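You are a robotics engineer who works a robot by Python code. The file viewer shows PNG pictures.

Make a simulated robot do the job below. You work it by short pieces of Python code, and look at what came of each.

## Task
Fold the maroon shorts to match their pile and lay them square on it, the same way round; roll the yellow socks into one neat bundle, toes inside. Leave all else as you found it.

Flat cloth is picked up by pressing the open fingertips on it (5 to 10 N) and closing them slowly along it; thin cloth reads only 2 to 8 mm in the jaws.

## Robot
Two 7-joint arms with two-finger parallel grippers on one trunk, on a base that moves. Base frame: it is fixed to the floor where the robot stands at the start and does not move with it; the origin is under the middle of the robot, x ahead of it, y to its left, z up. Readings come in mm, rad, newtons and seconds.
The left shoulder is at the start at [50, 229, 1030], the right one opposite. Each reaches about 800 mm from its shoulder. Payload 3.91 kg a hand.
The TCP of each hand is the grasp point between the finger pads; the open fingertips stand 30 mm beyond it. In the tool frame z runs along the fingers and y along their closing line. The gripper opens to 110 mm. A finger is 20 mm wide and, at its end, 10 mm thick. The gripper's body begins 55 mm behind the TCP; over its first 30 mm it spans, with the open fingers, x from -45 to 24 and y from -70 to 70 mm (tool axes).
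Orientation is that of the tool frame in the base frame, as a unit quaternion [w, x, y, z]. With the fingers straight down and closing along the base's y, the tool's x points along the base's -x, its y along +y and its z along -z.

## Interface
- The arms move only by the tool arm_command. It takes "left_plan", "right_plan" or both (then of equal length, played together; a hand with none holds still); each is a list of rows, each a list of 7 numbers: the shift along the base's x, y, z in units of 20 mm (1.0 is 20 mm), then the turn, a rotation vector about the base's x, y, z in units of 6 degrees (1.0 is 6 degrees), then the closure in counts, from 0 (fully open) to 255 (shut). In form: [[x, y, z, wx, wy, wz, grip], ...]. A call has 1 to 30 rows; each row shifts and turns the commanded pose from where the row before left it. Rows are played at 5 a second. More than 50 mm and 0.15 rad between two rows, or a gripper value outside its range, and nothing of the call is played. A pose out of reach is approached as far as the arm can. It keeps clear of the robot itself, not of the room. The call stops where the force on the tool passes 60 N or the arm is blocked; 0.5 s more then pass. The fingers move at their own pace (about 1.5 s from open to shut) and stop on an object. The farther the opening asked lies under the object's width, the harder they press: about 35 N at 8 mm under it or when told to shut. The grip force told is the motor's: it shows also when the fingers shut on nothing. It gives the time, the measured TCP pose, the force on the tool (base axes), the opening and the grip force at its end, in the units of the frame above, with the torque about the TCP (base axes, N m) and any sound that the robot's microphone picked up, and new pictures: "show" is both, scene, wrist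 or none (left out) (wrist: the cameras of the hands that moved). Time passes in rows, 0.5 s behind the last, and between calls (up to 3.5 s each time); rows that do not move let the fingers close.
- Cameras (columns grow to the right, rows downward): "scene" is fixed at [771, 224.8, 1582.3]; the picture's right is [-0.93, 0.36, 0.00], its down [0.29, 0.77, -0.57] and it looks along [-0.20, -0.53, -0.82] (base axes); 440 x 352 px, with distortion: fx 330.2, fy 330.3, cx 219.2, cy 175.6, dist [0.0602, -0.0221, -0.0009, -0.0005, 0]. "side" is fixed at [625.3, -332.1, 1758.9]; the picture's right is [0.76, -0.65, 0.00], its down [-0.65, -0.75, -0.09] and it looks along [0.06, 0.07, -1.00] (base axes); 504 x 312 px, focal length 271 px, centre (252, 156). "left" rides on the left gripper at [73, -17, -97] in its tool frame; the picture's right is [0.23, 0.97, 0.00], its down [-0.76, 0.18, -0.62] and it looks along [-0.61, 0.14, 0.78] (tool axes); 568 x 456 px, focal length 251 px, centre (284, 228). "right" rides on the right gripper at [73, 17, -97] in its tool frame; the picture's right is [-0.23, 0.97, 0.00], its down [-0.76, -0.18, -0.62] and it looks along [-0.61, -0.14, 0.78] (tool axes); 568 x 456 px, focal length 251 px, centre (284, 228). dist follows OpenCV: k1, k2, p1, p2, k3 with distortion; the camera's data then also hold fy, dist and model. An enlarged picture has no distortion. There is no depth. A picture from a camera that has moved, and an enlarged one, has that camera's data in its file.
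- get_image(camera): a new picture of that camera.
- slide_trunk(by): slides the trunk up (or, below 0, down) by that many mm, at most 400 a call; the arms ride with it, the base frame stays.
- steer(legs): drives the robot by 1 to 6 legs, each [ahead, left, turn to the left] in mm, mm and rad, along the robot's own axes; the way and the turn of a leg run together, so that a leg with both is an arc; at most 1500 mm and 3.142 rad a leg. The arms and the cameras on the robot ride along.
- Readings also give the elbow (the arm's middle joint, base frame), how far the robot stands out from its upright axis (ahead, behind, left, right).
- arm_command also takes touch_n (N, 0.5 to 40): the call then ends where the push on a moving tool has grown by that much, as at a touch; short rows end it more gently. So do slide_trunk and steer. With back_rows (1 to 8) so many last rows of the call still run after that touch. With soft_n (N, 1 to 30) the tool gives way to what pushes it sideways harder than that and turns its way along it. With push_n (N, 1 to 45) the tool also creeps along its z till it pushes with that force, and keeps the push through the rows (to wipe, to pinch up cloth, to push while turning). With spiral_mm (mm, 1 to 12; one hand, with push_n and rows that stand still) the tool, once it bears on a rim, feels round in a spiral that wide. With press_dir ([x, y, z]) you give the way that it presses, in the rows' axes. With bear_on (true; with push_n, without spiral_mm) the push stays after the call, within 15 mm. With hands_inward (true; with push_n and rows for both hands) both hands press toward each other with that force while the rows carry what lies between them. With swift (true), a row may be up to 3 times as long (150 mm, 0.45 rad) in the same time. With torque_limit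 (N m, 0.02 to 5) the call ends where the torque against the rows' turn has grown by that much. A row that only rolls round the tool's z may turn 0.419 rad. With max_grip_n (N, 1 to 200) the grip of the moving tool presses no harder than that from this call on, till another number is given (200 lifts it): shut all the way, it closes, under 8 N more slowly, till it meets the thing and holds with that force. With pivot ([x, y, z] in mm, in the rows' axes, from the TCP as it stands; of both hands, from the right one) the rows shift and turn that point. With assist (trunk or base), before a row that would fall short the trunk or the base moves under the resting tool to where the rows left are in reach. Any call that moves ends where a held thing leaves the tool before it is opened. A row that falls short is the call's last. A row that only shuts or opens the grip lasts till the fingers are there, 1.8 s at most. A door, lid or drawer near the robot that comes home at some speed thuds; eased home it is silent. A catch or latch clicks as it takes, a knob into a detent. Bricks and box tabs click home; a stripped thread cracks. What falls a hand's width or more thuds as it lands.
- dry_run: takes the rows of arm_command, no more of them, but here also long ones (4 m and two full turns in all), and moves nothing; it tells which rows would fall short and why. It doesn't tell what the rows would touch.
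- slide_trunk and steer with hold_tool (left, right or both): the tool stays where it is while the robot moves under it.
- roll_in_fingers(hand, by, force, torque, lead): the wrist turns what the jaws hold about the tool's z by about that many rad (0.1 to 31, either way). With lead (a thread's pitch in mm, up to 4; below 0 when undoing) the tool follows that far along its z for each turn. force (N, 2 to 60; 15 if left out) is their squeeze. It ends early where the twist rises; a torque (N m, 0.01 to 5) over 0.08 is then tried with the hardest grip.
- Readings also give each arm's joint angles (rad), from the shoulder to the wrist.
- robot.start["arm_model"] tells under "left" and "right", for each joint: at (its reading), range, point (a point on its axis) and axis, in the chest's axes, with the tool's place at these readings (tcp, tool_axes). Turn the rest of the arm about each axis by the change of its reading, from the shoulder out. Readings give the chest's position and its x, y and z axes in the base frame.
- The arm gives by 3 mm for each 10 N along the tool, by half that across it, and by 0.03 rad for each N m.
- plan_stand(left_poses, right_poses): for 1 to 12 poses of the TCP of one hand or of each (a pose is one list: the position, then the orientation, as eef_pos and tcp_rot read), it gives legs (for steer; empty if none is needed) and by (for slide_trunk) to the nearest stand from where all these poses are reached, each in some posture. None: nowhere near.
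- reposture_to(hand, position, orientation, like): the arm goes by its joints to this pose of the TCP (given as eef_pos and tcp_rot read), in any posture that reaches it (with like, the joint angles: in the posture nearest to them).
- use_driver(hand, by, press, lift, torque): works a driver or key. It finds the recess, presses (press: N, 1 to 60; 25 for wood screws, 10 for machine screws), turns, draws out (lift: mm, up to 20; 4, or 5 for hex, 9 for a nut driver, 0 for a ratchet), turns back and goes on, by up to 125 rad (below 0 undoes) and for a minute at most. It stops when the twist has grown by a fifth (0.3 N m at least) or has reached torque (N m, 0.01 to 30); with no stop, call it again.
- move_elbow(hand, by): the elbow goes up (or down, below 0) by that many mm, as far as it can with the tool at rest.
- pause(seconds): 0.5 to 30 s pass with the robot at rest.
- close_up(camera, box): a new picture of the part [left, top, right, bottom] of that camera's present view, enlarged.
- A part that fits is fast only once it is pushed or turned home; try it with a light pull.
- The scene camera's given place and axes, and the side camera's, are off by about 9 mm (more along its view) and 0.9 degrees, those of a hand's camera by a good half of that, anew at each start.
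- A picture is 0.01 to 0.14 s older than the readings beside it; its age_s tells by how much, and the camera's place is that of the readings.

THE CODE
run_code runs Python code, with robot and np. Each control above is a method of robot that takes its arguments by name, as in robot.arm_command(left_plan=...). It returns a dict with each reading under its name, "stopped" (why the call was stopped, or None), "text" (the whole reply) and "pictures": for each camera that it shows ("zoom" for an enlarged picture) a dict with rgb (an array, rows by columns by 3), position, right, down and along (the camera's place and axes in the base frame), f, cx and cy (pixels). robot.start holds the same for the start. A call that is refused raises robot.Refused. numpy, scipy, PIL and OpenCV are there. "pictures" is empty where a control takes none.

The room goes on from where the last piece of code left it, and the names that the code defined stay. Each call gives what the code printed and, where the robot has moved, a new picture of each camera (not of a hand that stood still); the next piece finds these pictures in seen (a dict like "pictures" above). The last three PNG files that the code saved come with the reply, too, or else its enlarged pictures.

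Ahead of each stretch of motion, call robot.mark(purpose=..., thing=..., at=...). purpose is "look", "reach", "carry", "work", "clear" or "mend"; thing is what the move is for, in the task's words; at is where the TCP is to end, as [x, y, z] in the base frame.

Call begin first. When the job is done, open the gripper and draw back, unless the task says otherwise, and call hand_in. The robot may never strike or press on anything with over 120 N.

Request:
begin()

```text
The code runs in /workdir/runs/start0.
clock: 0.0
left_eef_pos: [466.1, 46.7, 1042.0]
left_tcp_rot: [0.0, 0.0, 1.0, 0.0]
left_contact_force: [-0.1, -0.4, -0.2]
left_moment: [0.01, -0.01, 0.01]
left_gripper_width: 110.0
left_gripper_force: 0.0
left_joint angles: [1.861, 0.281, -1.328, 1.377, -1.344, 1.932, -1.97]
left_elbow: [342.9, 292.5, 1121.0]
right_eef_pos: [351.6, -222.3, 1041.5]
right_tcp_rot: [-0.001, 0.0, 1.0, 0.0]
right_contact_force: [1.5, -0.1, -1.0]
right_moment: [0.01, 0.0, 0.01]
right_gripper_width: 110.2
right_gripper_force: 0.1
right_joint angles: [1.871, 0.93, -1.222, 2.002, -1.124, 2.011, -1.936]
right_elbow: [238.7, -465.5, 1098.8]
trunk travel left (down, up): [-250.0, 253.0]
robot x, y, heading: [-0.2, -1.6, -0.004]
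stands out: [511.0, 295.0, 364.0, 534.0]
chest position: [-0.8, 0.1, 1029.1]
chest axes: [[1.0, 0.0, 0.0], [0.0, 1.0, 0.0], [0.0, 0.0, 1.0]]
at 0 s; pictures: scene, right, left, side
```

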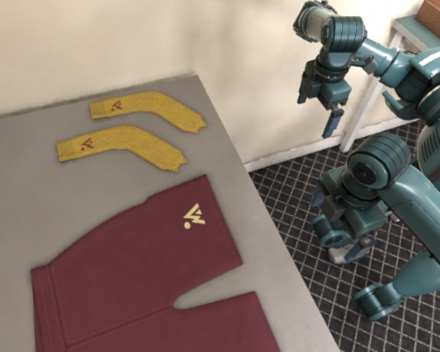

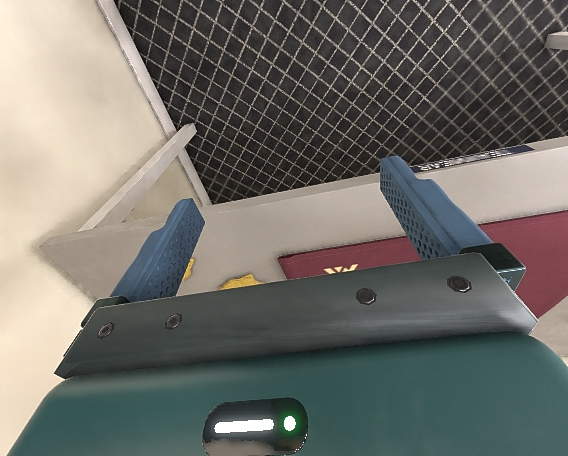

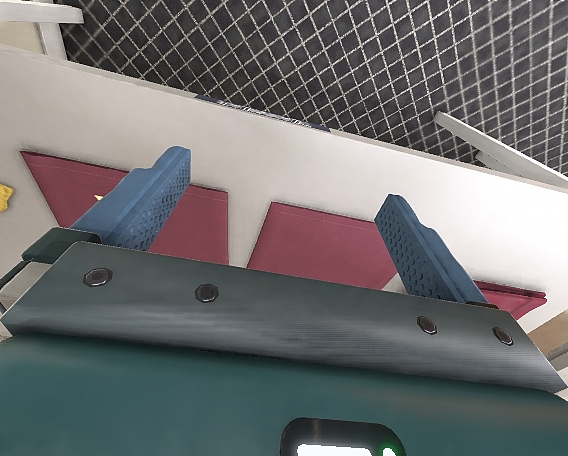

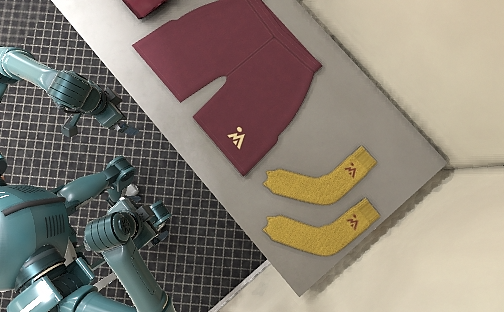

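```python
from PIL import Image
import cv2
print(robot.start.keys())
for k,v in robot.start['pictures'].items():
    print(k,{a:(b if a!='rgb' else b.shape) for a,b in v.items()})
print(robot.start['arm_model'])
def sv(name,p,s=1):
    im=Image.fromarray(p['rgb'] if isinstance(p,dict) else p)
    if s!=1: im=im.resize((int(im.width*s),int(im.height*s)),Image.LANCZOS)
    im.save(name)
sv('side.png',robot.start['pictures']['side'],3)
sv('scene.png',robot.start['pictures']['scene'],3)
r=robot.close_up(camera='side',box=[100,0,220,70]); print(r['text']); 
z=r['pictures']['zoom']; print({a:(b if a!='rgb' else b.shape) for a,b in z.items()})
sv('z.png',z)
```

```text
dict_keys(['stopped', 'text', 'clock', 'left_eef_pos', 'left_tcp_rot', 'left_contact_force', 'left_moment', 'left_gripper_width', 'left_gripper_force', 'left_joint angles', 'left_elbow', 'right_eef_pos', 'right_tcp_rot', 'right_contact_force', 'right_moment', 'right_gripper_width', 'right_gripper_force', 'right_joint angles', 'right_elbow', 'trunk travel left (down, up)', 'robot x, y, heading', 'stands out', 'chest position', 'chest axes', 'pictures', 'arm_model'])
scene {'position': array([ 771. ,  224.8, 1582.3]), 'right': array([-0.934 ,  0.3573,  0.    ]), 'down': array([ 0.2947,  0.7702, -0.5656]), 'along': array([-0.2021, -0.5283, -0.8247]), 'f': 330.2, 'cx': 219.2, 'cy': 175.6, 'fy': 330.3, 'dist': array([ 0.0602, -0.0221, -0.0009, -0.0005,  0.    ]), 'model': 'radial', 'age_s': 0.08, 'rgb': (352, 440, 3)}
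right {'position': array([ 278.8, -205.5, 1138. ]), 'right': array([2.280e-01, 9.736e-01, 4.000e-04]), 'down': array([ 0.7614, -0.1786,  0.6232]), 'along': array([ 0.6068, -0.1417, -0.7821]), 'f': 250.8, 'cx': 284.0, 'cy': 228.0, 'age_s': 0.109, 'rgb': (456, 568, 3)}
left {'position': array([ 393. ,   29.3, 1139.7]), 'right': array([-2.282e-01,  9.736e-01,  1.000e-04]), 'down': array([0.7615, 0.1785, 0.6232]), 'along': array([ 0.6067,  0.1423, -0.782 ]), 'f': 250.8, 'cx': 284.0, 'cy': 228.0, 'age_s': 0.106, 'rgb': (456, 568, 3)}
side {'position': array([ 625.3, -332.1, 1758.9]), 'right': array([ 0.7564, -0.6541,  0.    ]), 'down': array([-0.6511, -0.753 , -0.0949]), 'along': array([ 0.0621,  0.0718, -0.9955]), 'f': 271.3, 'cx': 252.0, 'cy': 156.0, 'age_s': 0.09, 'rgb': (312, 504, 3)}
{'left': {'at': [1.86017, 0.28152, -1.32907, 1.37689, -1.34443, 1.93208, -1.97048], 'range': [[-1.15192, 2.96706], [-0.40143, 2.56563], [-2.56563, 2.56563], [0.03491, 2.51327], [-2.86234, 2.86234], [-2.00713, 2.00713], [-3.00197, 3.00197]], 'point': [[50.0, 164.6, 0.0], [50.0, 229.0, 0.0], [135.6, 254.8, 25.5], [339.2, 296.5, 91.1], [391.5, 222.8, 129.3], [465.8, 47.0, 201.4], [465.8, 47.0, 146.4]], 'axis': [[0.0, -1.0, 0.0], [-0.2854, 0.0, 0.9584], [-0.9207, -0.2778, -0.2742], [0.3408, -0.23, -0.9116], [-0.3641, 0.8617, -0.3535], [0.9211, 0.3892, 0.0], [0.0, 0.0, 1.0]], 'slides': [False, False, False, False, False, False, False], 'tcp': [465.8, 47.0, 11.4], 'tool_axes': [[-1.0, -0.0001, 0.0], [-0.0001, 1.0, 0.0], [0.0, 0.0, -1.0]]}, 'right': {'at': [1.87169, 0.93026, -1.22243, 2.00189, -1.12452, 2.00992, -1.93627], 'range': [[-1.15192, 2.96706], [-0.40143, 2.56563], [-2.56563, 2.56563], [0.03491, 2.51327], [-2.86234, 2.86234], [-2.00713, 2.00713], [-3.00197, 3.00197]], 'point': [[50.0, -164.6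, 0.0], [50.0, -229.0, 0.0], [103.1, -303.6, 16.5], [239.3, -466.3, 65.9], [285.9, -395.0, 114.5], [351.9, -222.6, 201.3], [351.9, -222.6, 146.3]], 'axis': [[0.0, -1.0, 0.0], [0.2964, 0.0, -0.9551], [0.5707, -0.8018, 0.1771], [-0.54, -0.204, 0.8166], [0.3235, 0.8453, 0.4251], [-0.934, 0.3574, 0.0001], [-0.0002, 0.0, -1.0]], 'slides': [False, False, False, False, False, False, False], 'tcp': [351.9, -222.6, 11.3], 'tool_axes': [[-1.0, 0.0, 0.0002], [0.0, 1.0, 0.0], [-0.0002, 0.0, -1.0]]}}
4.20 times; it has an f, cx and cy of its own
{'position': array([ 625.3, -332.1, 1758.9]), 'right': array([ 0.7564, -0.6541,  0.    ]), 'down': array([-0.6511, -0.753 , -0.0949]), 'along': array([ 0.0621,  0.0718, -0.9955]), 'f': 1139.4, 'cx': 638.4, 'cy': 655.2, 'age_s': 0.09, 'rgb': (312, 504, 3)}
at 0 s; pictures: side.png, scene.png, z.png
```

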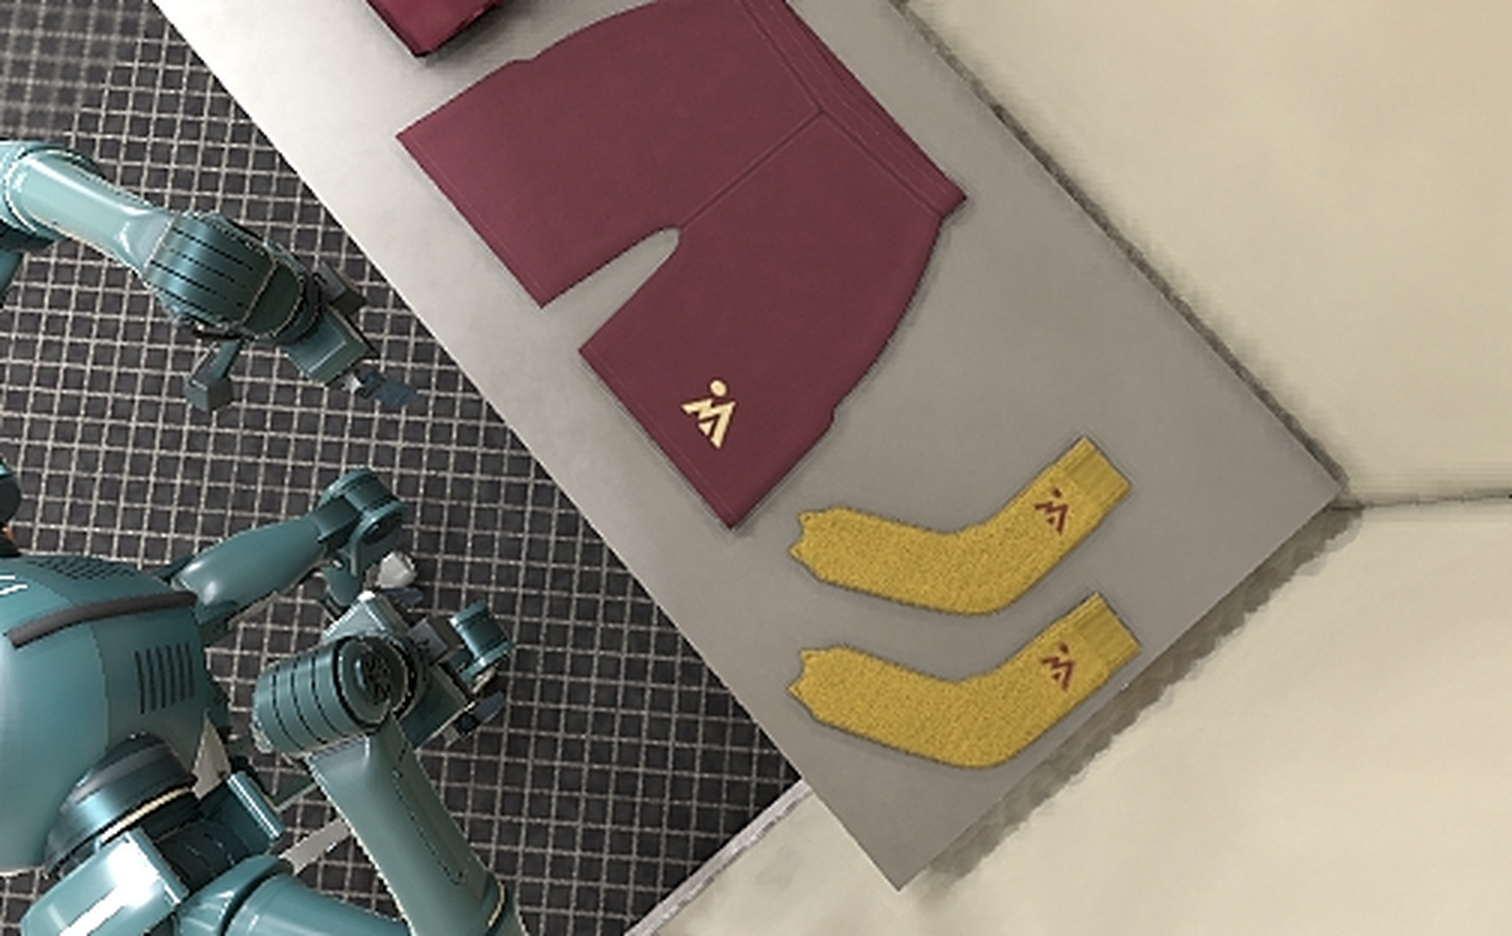

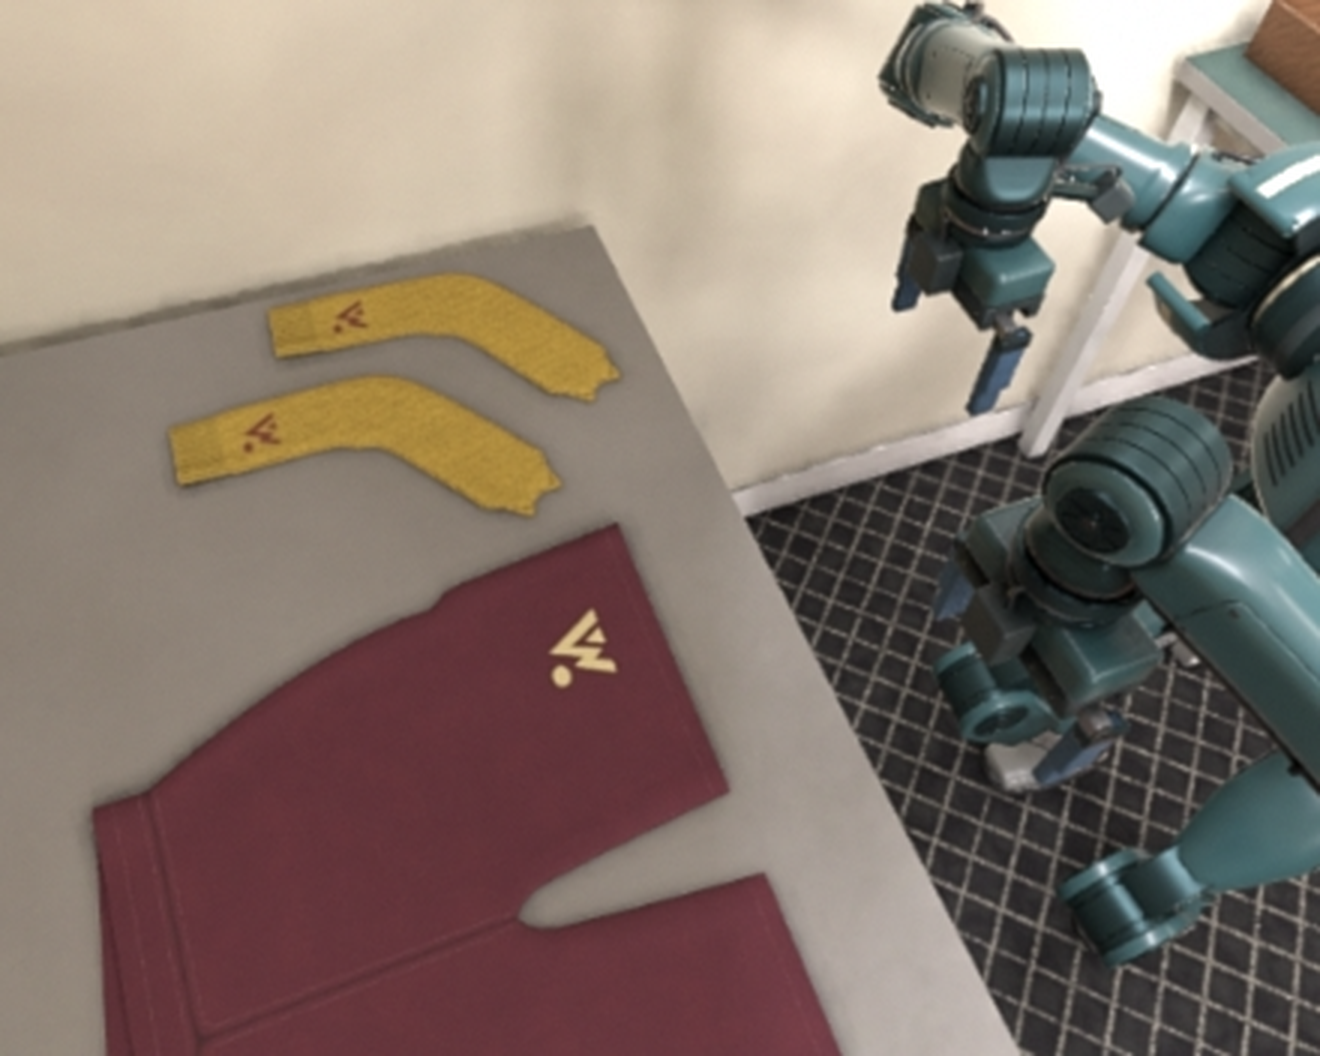

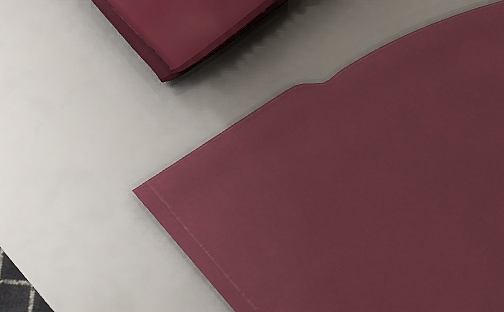

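```python
S=robot.start['pictures']
def ray(p,u,v):
    if 'dist' in p and p.get('dist') is not None:
        K=np.array([[p['f'],0,p['cx']],[0,p.get('fy',p['f']),p['cy']],[0,0,1]])
        x,y=cv2.undistortPoints(np.array([[[u,v]]],float),K,np.array(p['dist'],float))[0,0]
    else:
        x=(u-p['cx'])/p['f']; y=(v-p['cy'])/p['f']
    d=x*np.array(p['right'])+y*np.array(p['down'])+np.array(p['along'])
    return np.array(p['position'],float),d/np.linalg.norm(d)
def onz(p,u,v,z):
    o,d=ray(p,u,v); return o+d*(z-o[2])/d[2]
def tri(obs):
    A=np.zeros((3,3));b=np.zeros(3)
    rs=[ray(*o) for o in obs]
    for o,d in rs:
        M=np.eye(3)-np.outer(d,d);A+=M;b+=M@o
    X=np.linalg.solve(A,b)
    return X,[round(float(np.linalg.norm(np.cross(X-o,d))),1) for o,d in rs]
def proj(p,X):
    X=np.asarray(X,float)-np.array(p['position'])
    z=X@np.array(p['along']); x=X@np.array(p['right'])/z; y=X@np.array(p['down'])/z
    if 'dist' in p and p.get('dist') is not None:
        k1,k2,p1,p2,k3=p['dist']; r2=x*x+y*y; c=1+k1*r2+k2*r2*r2+k3*r2**3
        x,y=x*c+2*p1*x*y+p2*(r2+2*x*x), y*c+p1*(r2+2*y*y)+2*p2*x*y
    u=p['cx']+p['f']*x; v=p['cy']+p.get('fy',p['f'])*y
    u=np.where(z>1,u,-1e4); 
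    return np.stack([u,v],-1)
np.set_printoptions(precision=1,suppress=True)
pairs={'hemR_out':((731,528),(618,524)),'hemR_in':((580,350),(728,793)),'hemL_in':((543,307),(765,874)),'crotch':((679,232),(519,915)),'waistR':((966,199),(94,808)),'tabcorner':((898,890),(593,226)),
'sA_cuff1':((1087,436),(180,486)),'sA_cuff2':((1131,485),(168,432)),'sB_cuff1':((1098,593),(277,357)),'sB_cuff2':((1141,647),(268,309)),'logodot':((718,387),(562,677))}
for k,(a,b) in pairs.items():
    print(k,tri([(S['side'],a[0]/3,a[1]/3),(S['scene'],b[0]/3,b[1]/3)]))
print(tri([(S['side'],580/3,350/3),(S['scene'],728/3,793/3)]))
print('hemL_in',tri([(S['side'],543/3,307/3),(S['scene'],765/3,874/3),(S['left'],272,202)]))
print('hemR_out',tri([(S['side'],731/3,528/3),(S['scene'],618/3,524/3),(S['left'],20,151),(S['right'],278,257)]))
```

```text
hemR_out (array([ 614.6, -296.6,  795.3]), [2.0, 2.0])
hemR_in (array([618.2, -15.1, 793.7]), [0.2, 0.2])
hemL_in (array([617.7,  54.2, 796.8]), [0.6, 0.6])
crotch (array([802.5,  16.3, 801.1]), [0.3, 0.3])
waistR (array([1090.3, -181.8,  805.2]), [2.1, 2.1])
tabcorner (array([ 489.4, -737.4,  779.5]), [1.4, 1.4])
sA_cuff1 (array([1001.7, -490.2,  799.4]), [5.7, 5.7])
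sA_cuff2 (array([1004.9, -568.4,  794.7]), [3.9, 3.9])
sB_cuff1 (array([ 887. , -634.5,  796.4]), [5.0, 5.0])
sB_cuff2 (array([ 883.7, -713.4,  794.7]), [4.0, 4.0])
logodot (array([ 713.7, -159.3,  799. ]), [0.8, 0.8])
(array([618.2, -15.1, 793.7]), [0.2, 0.2])
hemL_in (array([616.5,  56.9, 791.3]), [1.9, 3.7, 4.5])
hemR_out (array([ 612.7, -297.6,  795. ]), [3.9, 1.2, 5.2, 2.4])
at 0 s; pictures: none, as the robot has not moved
```

```python
def ortho(p,x0,x1,y0,y1,z,s=1.0,grid=50):
    # image: up = +x, left = +y
    xs=np.arange(x1,x0,-1/s); ys=np.arange(y1,y0,-1/s)
    Y,X=np.meshgrid(ys,xs)
    P=np.stack([X,Y,np.full_like(X,z)],-1)
    uv=proj(p,P).astype(np.float32)
    im=cv2.remap(np.ascontiguousarray(p['rgb']),uv[...,0],uv[...,1],cv2.INTER_CUBIC)
    im=im.copy()
    if grid:
        ov=im.copy()
        for x in range(int(np.ceil(x0/grid))*grid,int(x1),grid):
            r=int((x1-x)*s); cv2.line(ov,(0,r),(im.shape[1],r),(0,255,255),1)
        for y in range(int(np.ceil(y0/grid))*grid,int(y1),grid):
            c=int((y1-y)*s); cv2.line(ov,(c,0),(c,im.shape[0]),(0,255,255),1)
        im=cv2.addWeighted(im,0.78,ov,0.22,0)
        for x in range(int(np.ceil(x0/grid))*grid,int(x1),grid):
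            r=int((x1-x)*s); cv2.putText(im,str(x),(2,r-2),cv2.FONT_HERSHEY_SIMPLEX,0.38,(255,255,0),1)
        for y in range(int(np.ceil(y0/grid))*grid,int(y1),grid):
            c=int((y1-y)*s); cv2.putText(im,str(y),(c+2,12),cv2.FONT_HERSHEY_SIMPLEX,0.38,(255,255,0),1)
    return im
sv('o1.png',ortho(S['side'],450,1250,-800,700,795,1))
sv('o2.png',ortho(S['scene'],450,1250,-800,700,795,1))
sv('o3.png',ortho(S['left'],400,900,-500,1000,795,1))
```

```text
at 0 s; pictures: o1.png, o2.png, o3.png
```

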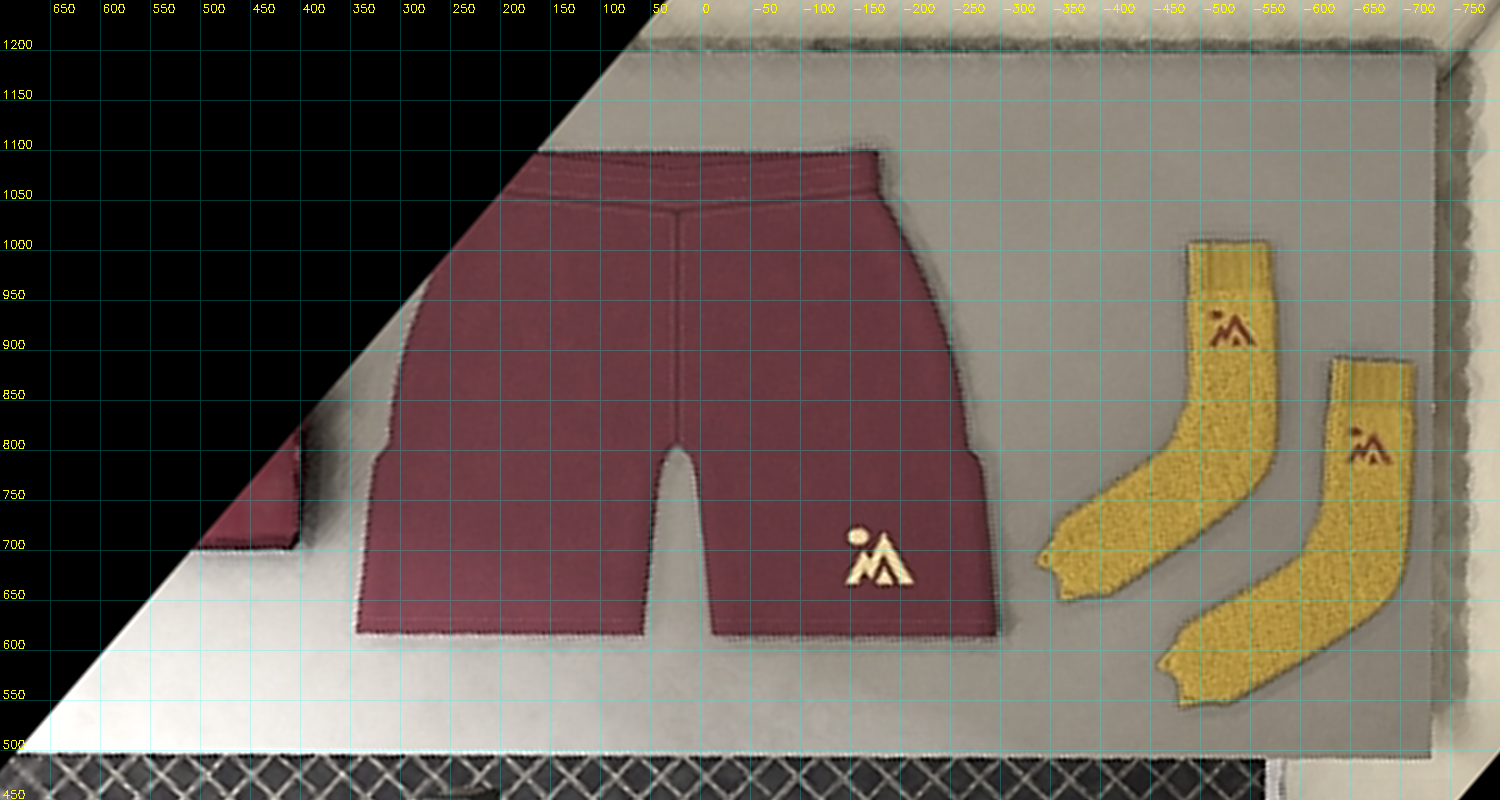

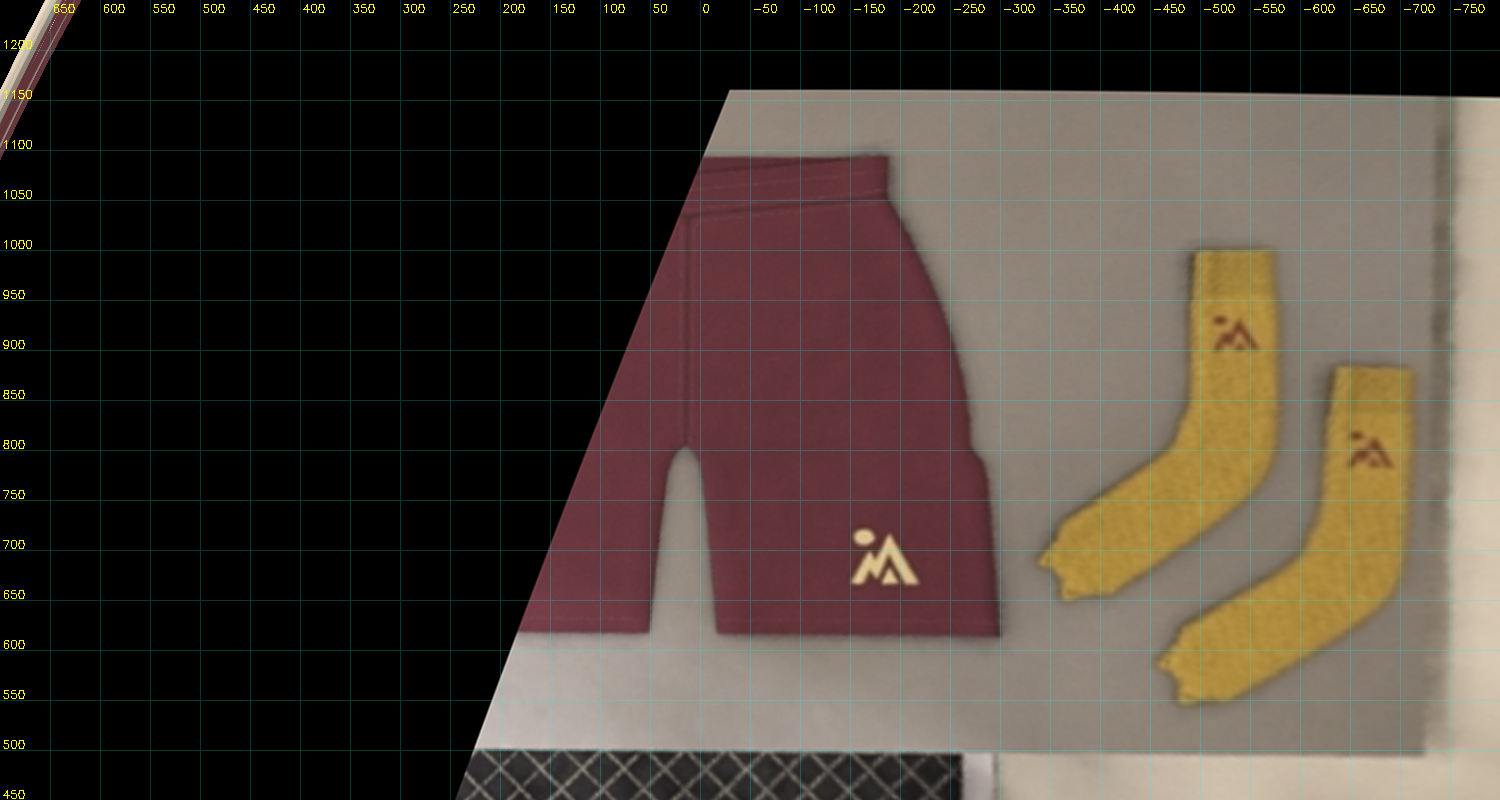

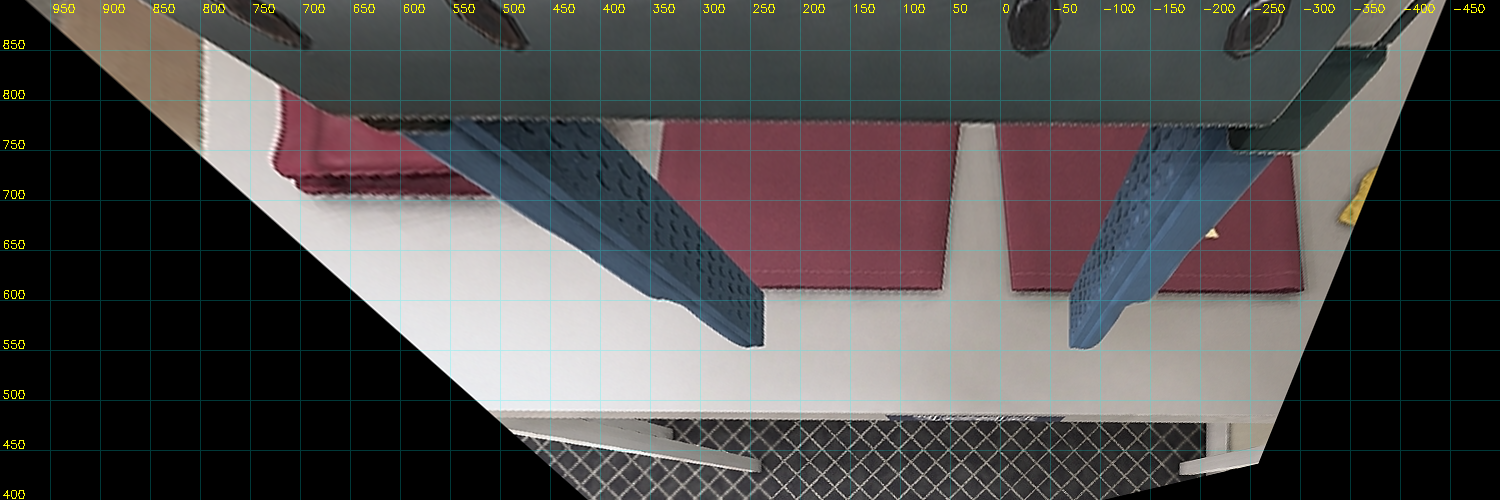

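```python
r=robot.close_up(camera='left',box=[450,240,568,340]); sv('a.png',r['pictures']['zoom'],2)
r=robot.close_up(camera='side',box=[110,0,180,40]); sv('b.png',r['pictures']['zoom'],2)
r=robot.close_up(camera='side',box=[0,90,260,312]); sv('c.png',r['pictures']['zoom'],2.5)
```

```text
at 0 s; pictures: a.png, b.png, c.png
```

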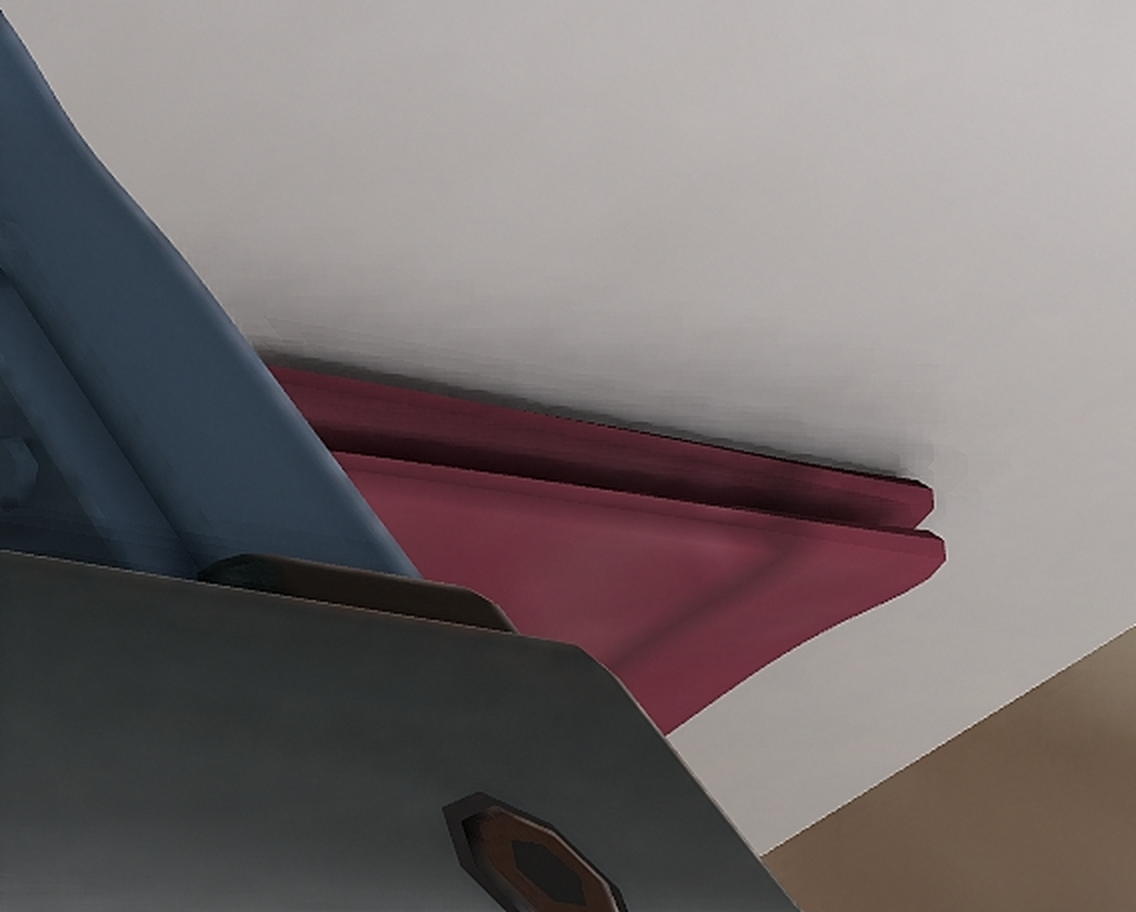

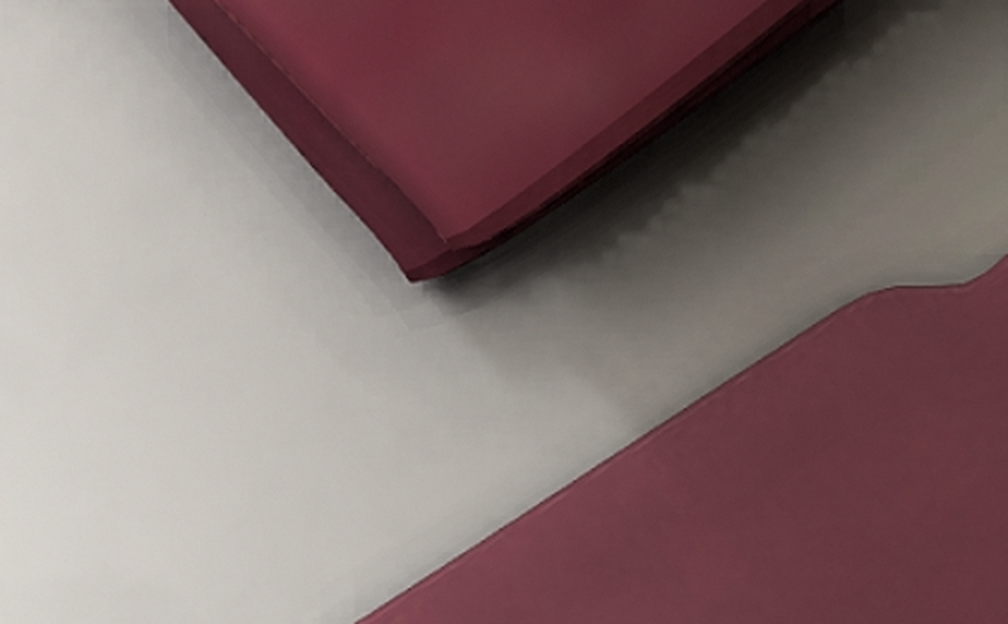

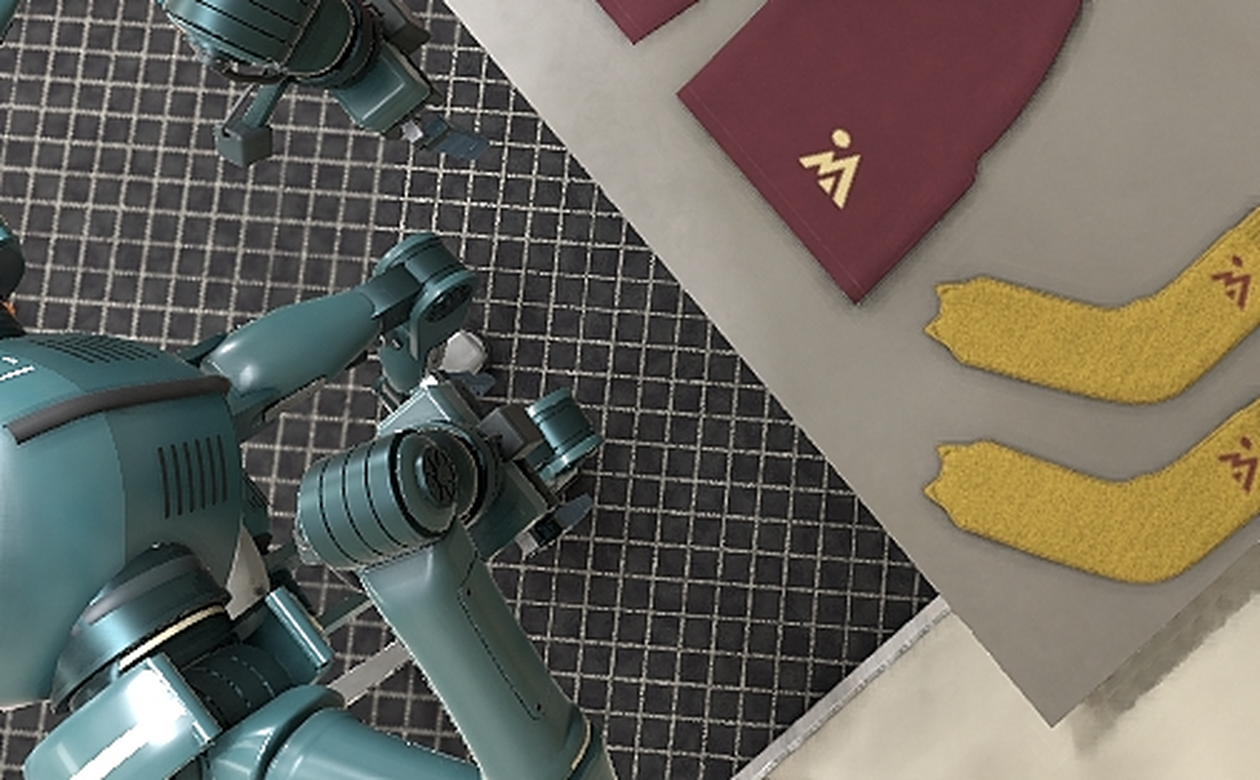

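```python
r=robot.close_up(camera='scene',box=[270,120,440,352]); sv('a.png',r['pictures']['zoom'],2.5); za=r['pictures']['zoom']
r=robot.close_up(camera='right',box=[0,0,568,300]); sv('b.png',r['pictures']['zoom'],2); zb=r['pictures']['zoom']
print('knee L',tri([(S['side'],430/2.5/ (504/260)+0,275/2.5/(504/260)+90),(S['scene'],1110/3,910/3)]))
from scipy.spatial.transform import Rotation as Rot
def q_of(R):
    q=Rot.from_matrix(R).as_quat(); return [float(q[3]),float(q[0]),float(q[1]),float(q[2])]
def R_of(q): return Rot.from_quat([q[1],q[2],q[3],q[0]]).as_matrix()
R0=np.array([[-1,0,0],[0,1,0],[0,0,-1.]])
def ori(yaw=0,pitch=0,roll=0):
    # pitch>0: fingers lean to +x (before yaw); roll>0: fingers lean to +y (before yaw)
    return (Rot.from_euler('z',yaw,degrees=True)*Rot.from_euler('y',-pitch,degrees=True)*Rot.from_euler('x',roll,degrees=True)).as_matrix()@R0
print(ori(0,30,0)[:,2],ori(0,0,30)[:,2])
for pt in (0,20,35):
    r=robot.plan_stand(left_poses=[[1060,-150,825]+q_of(ori(0,pt)),[1060,200,825]+q_of(ori(0,pt))],right_poses=[[640,-270,825]+q_of(ori(0,0)),[640,310,825]+q_of(ori(0,0))])
    print(pt,r['text'])
    r=robot.plan_stand(right_poses=[[1060,-150,825]+q_of(ori(0,pt)),[1060,200,825]+q_of(ori(0,pt))],left_poses=[[640,-270,825]+q_of(ori(0,0)),[640,310,825]+q_of(ori(0,0))])
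    print(pt,r['text'])
```

```text
knee L (array([285. , 169.5, 704.9]), [51.3, 51.3])
[ 0.5  0.  -0.9] [ 0.   0.5 -0.9]
0 legs: None
by: None
0 legs: None
by: None
20 legs: None
by: None
20 legs: None
by: None
35 legs: None
by: None
35 legs: None
by: None
at 0 s; pictures: scene, side, a.png, b.png
```

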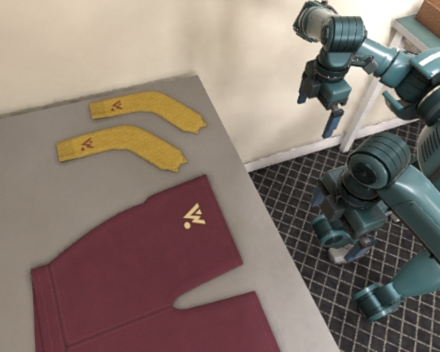

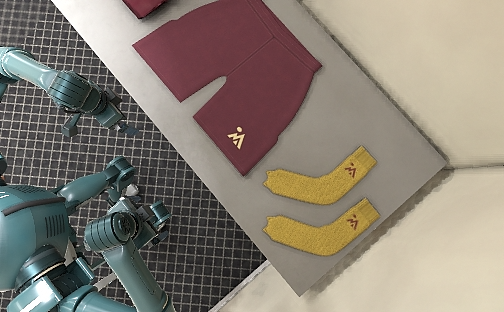

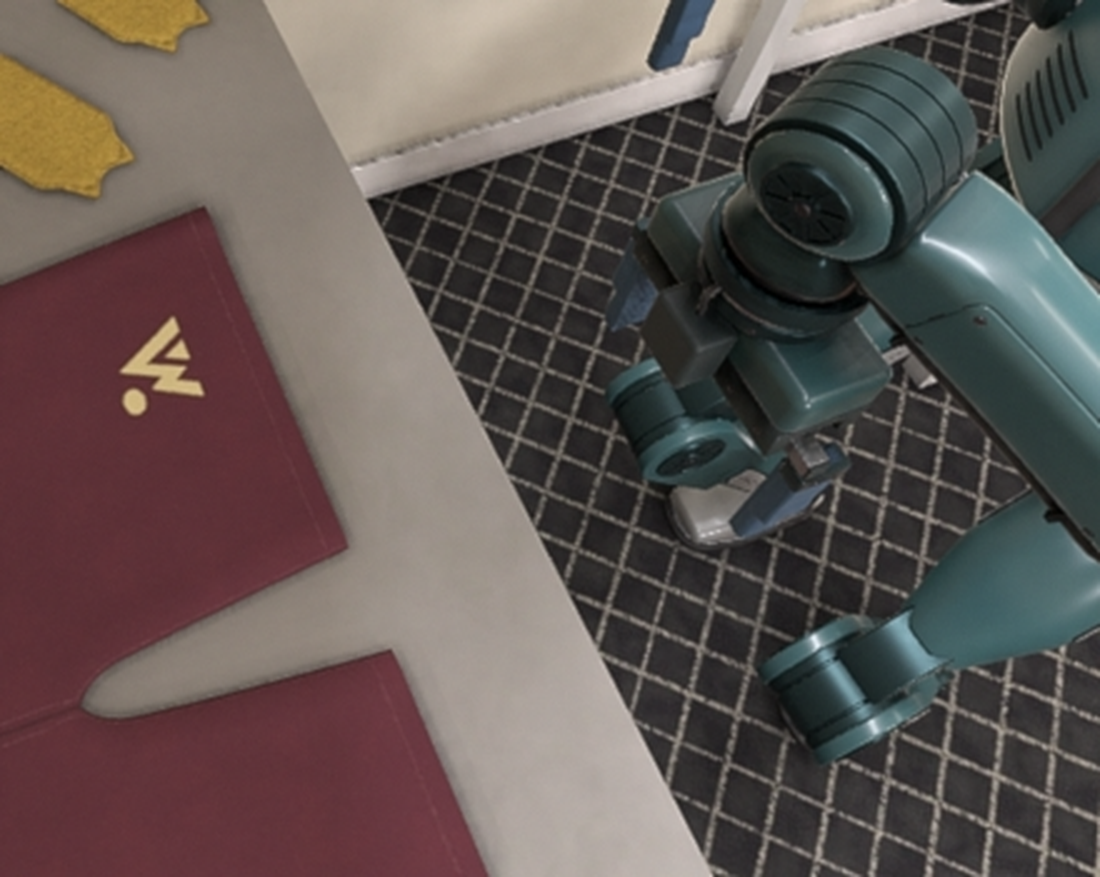

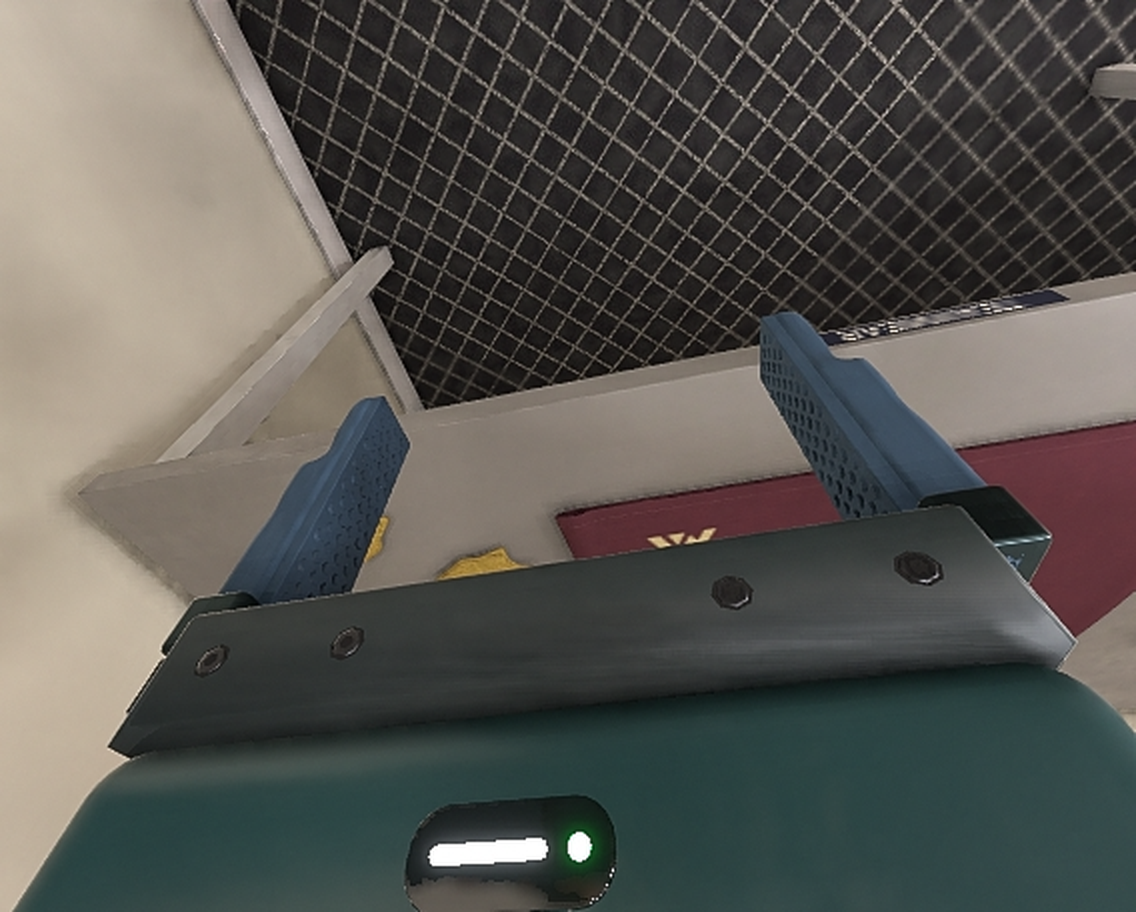

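```python
r=robot.close_up(camera='side',box=[0,90,260,312]); zc=r['pictures']['zoom']
print('kneeL',tri([(zc,425/2.5,270/2.5),(za,835/2.5,675/2.5)]))
print('kneeR',tri([(zc,565/2.5,420/2.5),(za,665/2.5,410/2.5)]))
for z in (800,900,1000,1100): print(z,onz(zc,245/2.5,480/2.5,z))
AM=robot.start['arm_model']
def fk(h,q,full=False):
    m=AM[h]; R=np.eye(3); t=np.zeros(3); pts=[]; axs=[]
    for i in range(7):
        p=np.array(m['point'][i]); a=np.array(m['axis'][i]); a=a/np.linalg.norm(a)
        pts.append(R@p+t); axs.append(R@a)
        Ri=Rot.from_rotvec(a*(q[i]-m['at'][i])).as_matrix()
        t=R@(p-Ri@p)+t; R=R@Ri
    P=R@np.array(m['tcp'])+t; Rt=R@np.array(m['tool_axes']).T
    return (P,Rt,np.array(pts),np.array(axs)) if full else (P,Rt)
def ik(h,P,R,q0,it=60,margin=0.04):
    m=AM[h]; lo=np.array(m['range'])[:,0]+margin; hi=np.array(m['range'])[:,1]-margin
    q=np.clip(np.array(q0,float),lo,hi)
    for _ in range(it):
        p,Rt,pts,axs=fk(h,q,True)
        e=np.r_[(P-p)/200,Rot.from_matrix(R@Rt.T).as_rotvec()]
        if np.linalg.norm(e)<1e-3: break
        J=np.vstack([np.cross(axs,p-pts).T/200,axs.T])
        free=np.ones(7,bool)
        for k in range(3):
            Jf=J*free
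            dq=Jf.T@np.linalg.solve(Jf@Jf.T+0.003*np.eye(6),e)
            bad=((q<=lo+1e-6)&(dq<0))|((q>=hi-1e-6)&(dq>0))
            if not bad.any(): break
            free&=~bad
        n=np.abs(dq).max(); 
        if n>0.3: dq*=0.3/n
        q=np.clip(q+dq,lo,hi)
    p,Rt=fk(h,q)
    return q,np.linalg.norm(P-p),np.degrees(np.linalg.norm(Rot.from_matrix(R@Rt.T).as_rotvec()))
np.set_printoptions(precision=2,suppress=True)
for h in ('left','right'):
    print(fk(h,np.zeros(7),True))
for pt in (0,20,35,45):
  for pts in ([[1060,-150,825],[1060,200,825]],):
    print(pt,'L',robot.plan_stand(left_poses=[p+q_of(ori(0,pt)) for p in pts])['text'].replace('\n',' '))
    print(pt,'R',robot.plan_stand(right_poses=[p+q_of(ori(0,pt)) for p in pts])['text'].replace('\n',' '))
```

```text
kneeL (array([196.4, 135.3, 450.1]), [2.3, 2.3])
kneeR (array([ 201.7, -143.1,  435.2]), [5.3, 5.3])
800 [ 46.8 -35.7 800. ]
900 [107.1 -66.6 900. ]
1000 [ 167.4  -97.5 1000. ]
1100 [ 227.8 -128.4 1100. ]
(array([  49.97,  228.92, -800.06]), array([[-1.,  0.,  0.],
       [ 0.,  1., -0.],
       [-0., -0., -1.]]), array([[  50.  ,  164.6 ,    0.  ],
       [  50.  ,  229.  ,    0.  ],
       [  50.01,  228.97,  -92.97],
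       [  69.96,  228.95, -309.99],
       [  49.94,  228.99, -406.04],
       [  49.97,  228.95, -610.06],
       [  49.97,  228.94, -665.06]]), array([[ 0., -1.,  0.],
       [ 1.,  0.,  0.],
       [-0.,  0.,  1.],
       [ 0., -1.,  0.],
       [-0.,  0.,  1.],
       [-0., -1.,  0.],
       [-0.,  0.,  1.]]))
(array([  50.02, -229.  , -799.98]), array([[-1., -0.,  0.],
       [-0.,  1., -0.],
       [-0., -0., -1.]]), array([[  50.  , -164.6 ,    0.  ],
       [  50.  , -229.  ,    0.  ],
       [  50.02, -229.  ,  -93.04],
       [  70.04, -229.  , -309.98],
       [  50.06, -228.98, -405.99],
       [  49.98, -228.98, -609.98],
       [  49.98, -228.98, -664.98]]), array([[ 0., -1.,  0.],
       [-1.,  0., -0.],
       [ 0., -0., -1.],
       [ 0., -1.,  0.],
       [ 0., -0., -1.],
       [ 0., -1.,  0.],
       [ 0., -0., -1.]]))
0 L legs: [[300.0, 75.0, 0.0], [0.0, 0.0, -1.571]] by: 0.0
0 R legs: [[300.0, 0.0, 0.0], [0.0, 0.0, 1.571]] by: 0.0
20 L legs: [[300.0, 75.0, 0.0], [0.0, 0.0, -1.571]] by: 0.0
20 R legs: [[300.0, 0.0, 0.0], [0.0, 0.0, 1.571]] by: 0.0
35 L legs: [[300.0, 75.0, 0.0], [0.0, 0.0, -1.571]] by: 0.0
35 R legs: [[300.0, 0.0, 0.0], [0.0, 0.0, 1.571]] by: 0.0
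45 L legs: [[300.0, -150.0, 0.0], [0.0, 0.0, -0.524]] by: -100.0
45 R legs: [[300.0, 150.0, 0.0], [0.0, 0.0, 0.524]] by: 0.0
at 0 s; pictures: scene, side, 015_zoom.png
```

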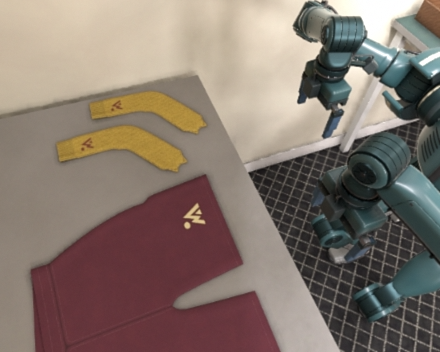

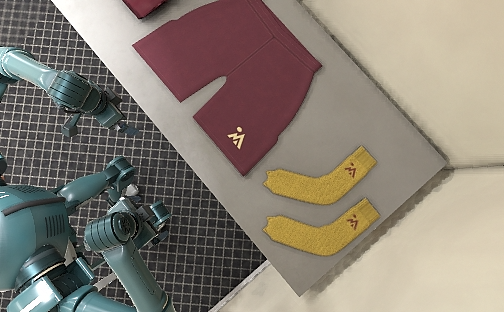

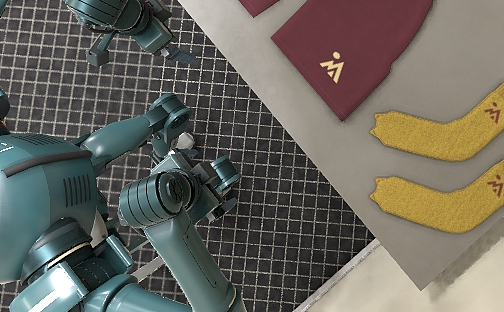

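```python
r=robot.close_up(camera='scene',box=[10,250,130,352]); sv('a.png',r['pictures']['zoom'],2.5)
r=robot.close_up(camera='scene',box=[125,85,225,185]); sv('b.png',r['pictures']['zoom'],2.5)
r=robot.close_up(camera='side',box=[255,135,395,265]); sv('c.png',r['pictures']['zoom'],3)
```

```text
at 0 s; pictures: a.png, b.png, c.png
```

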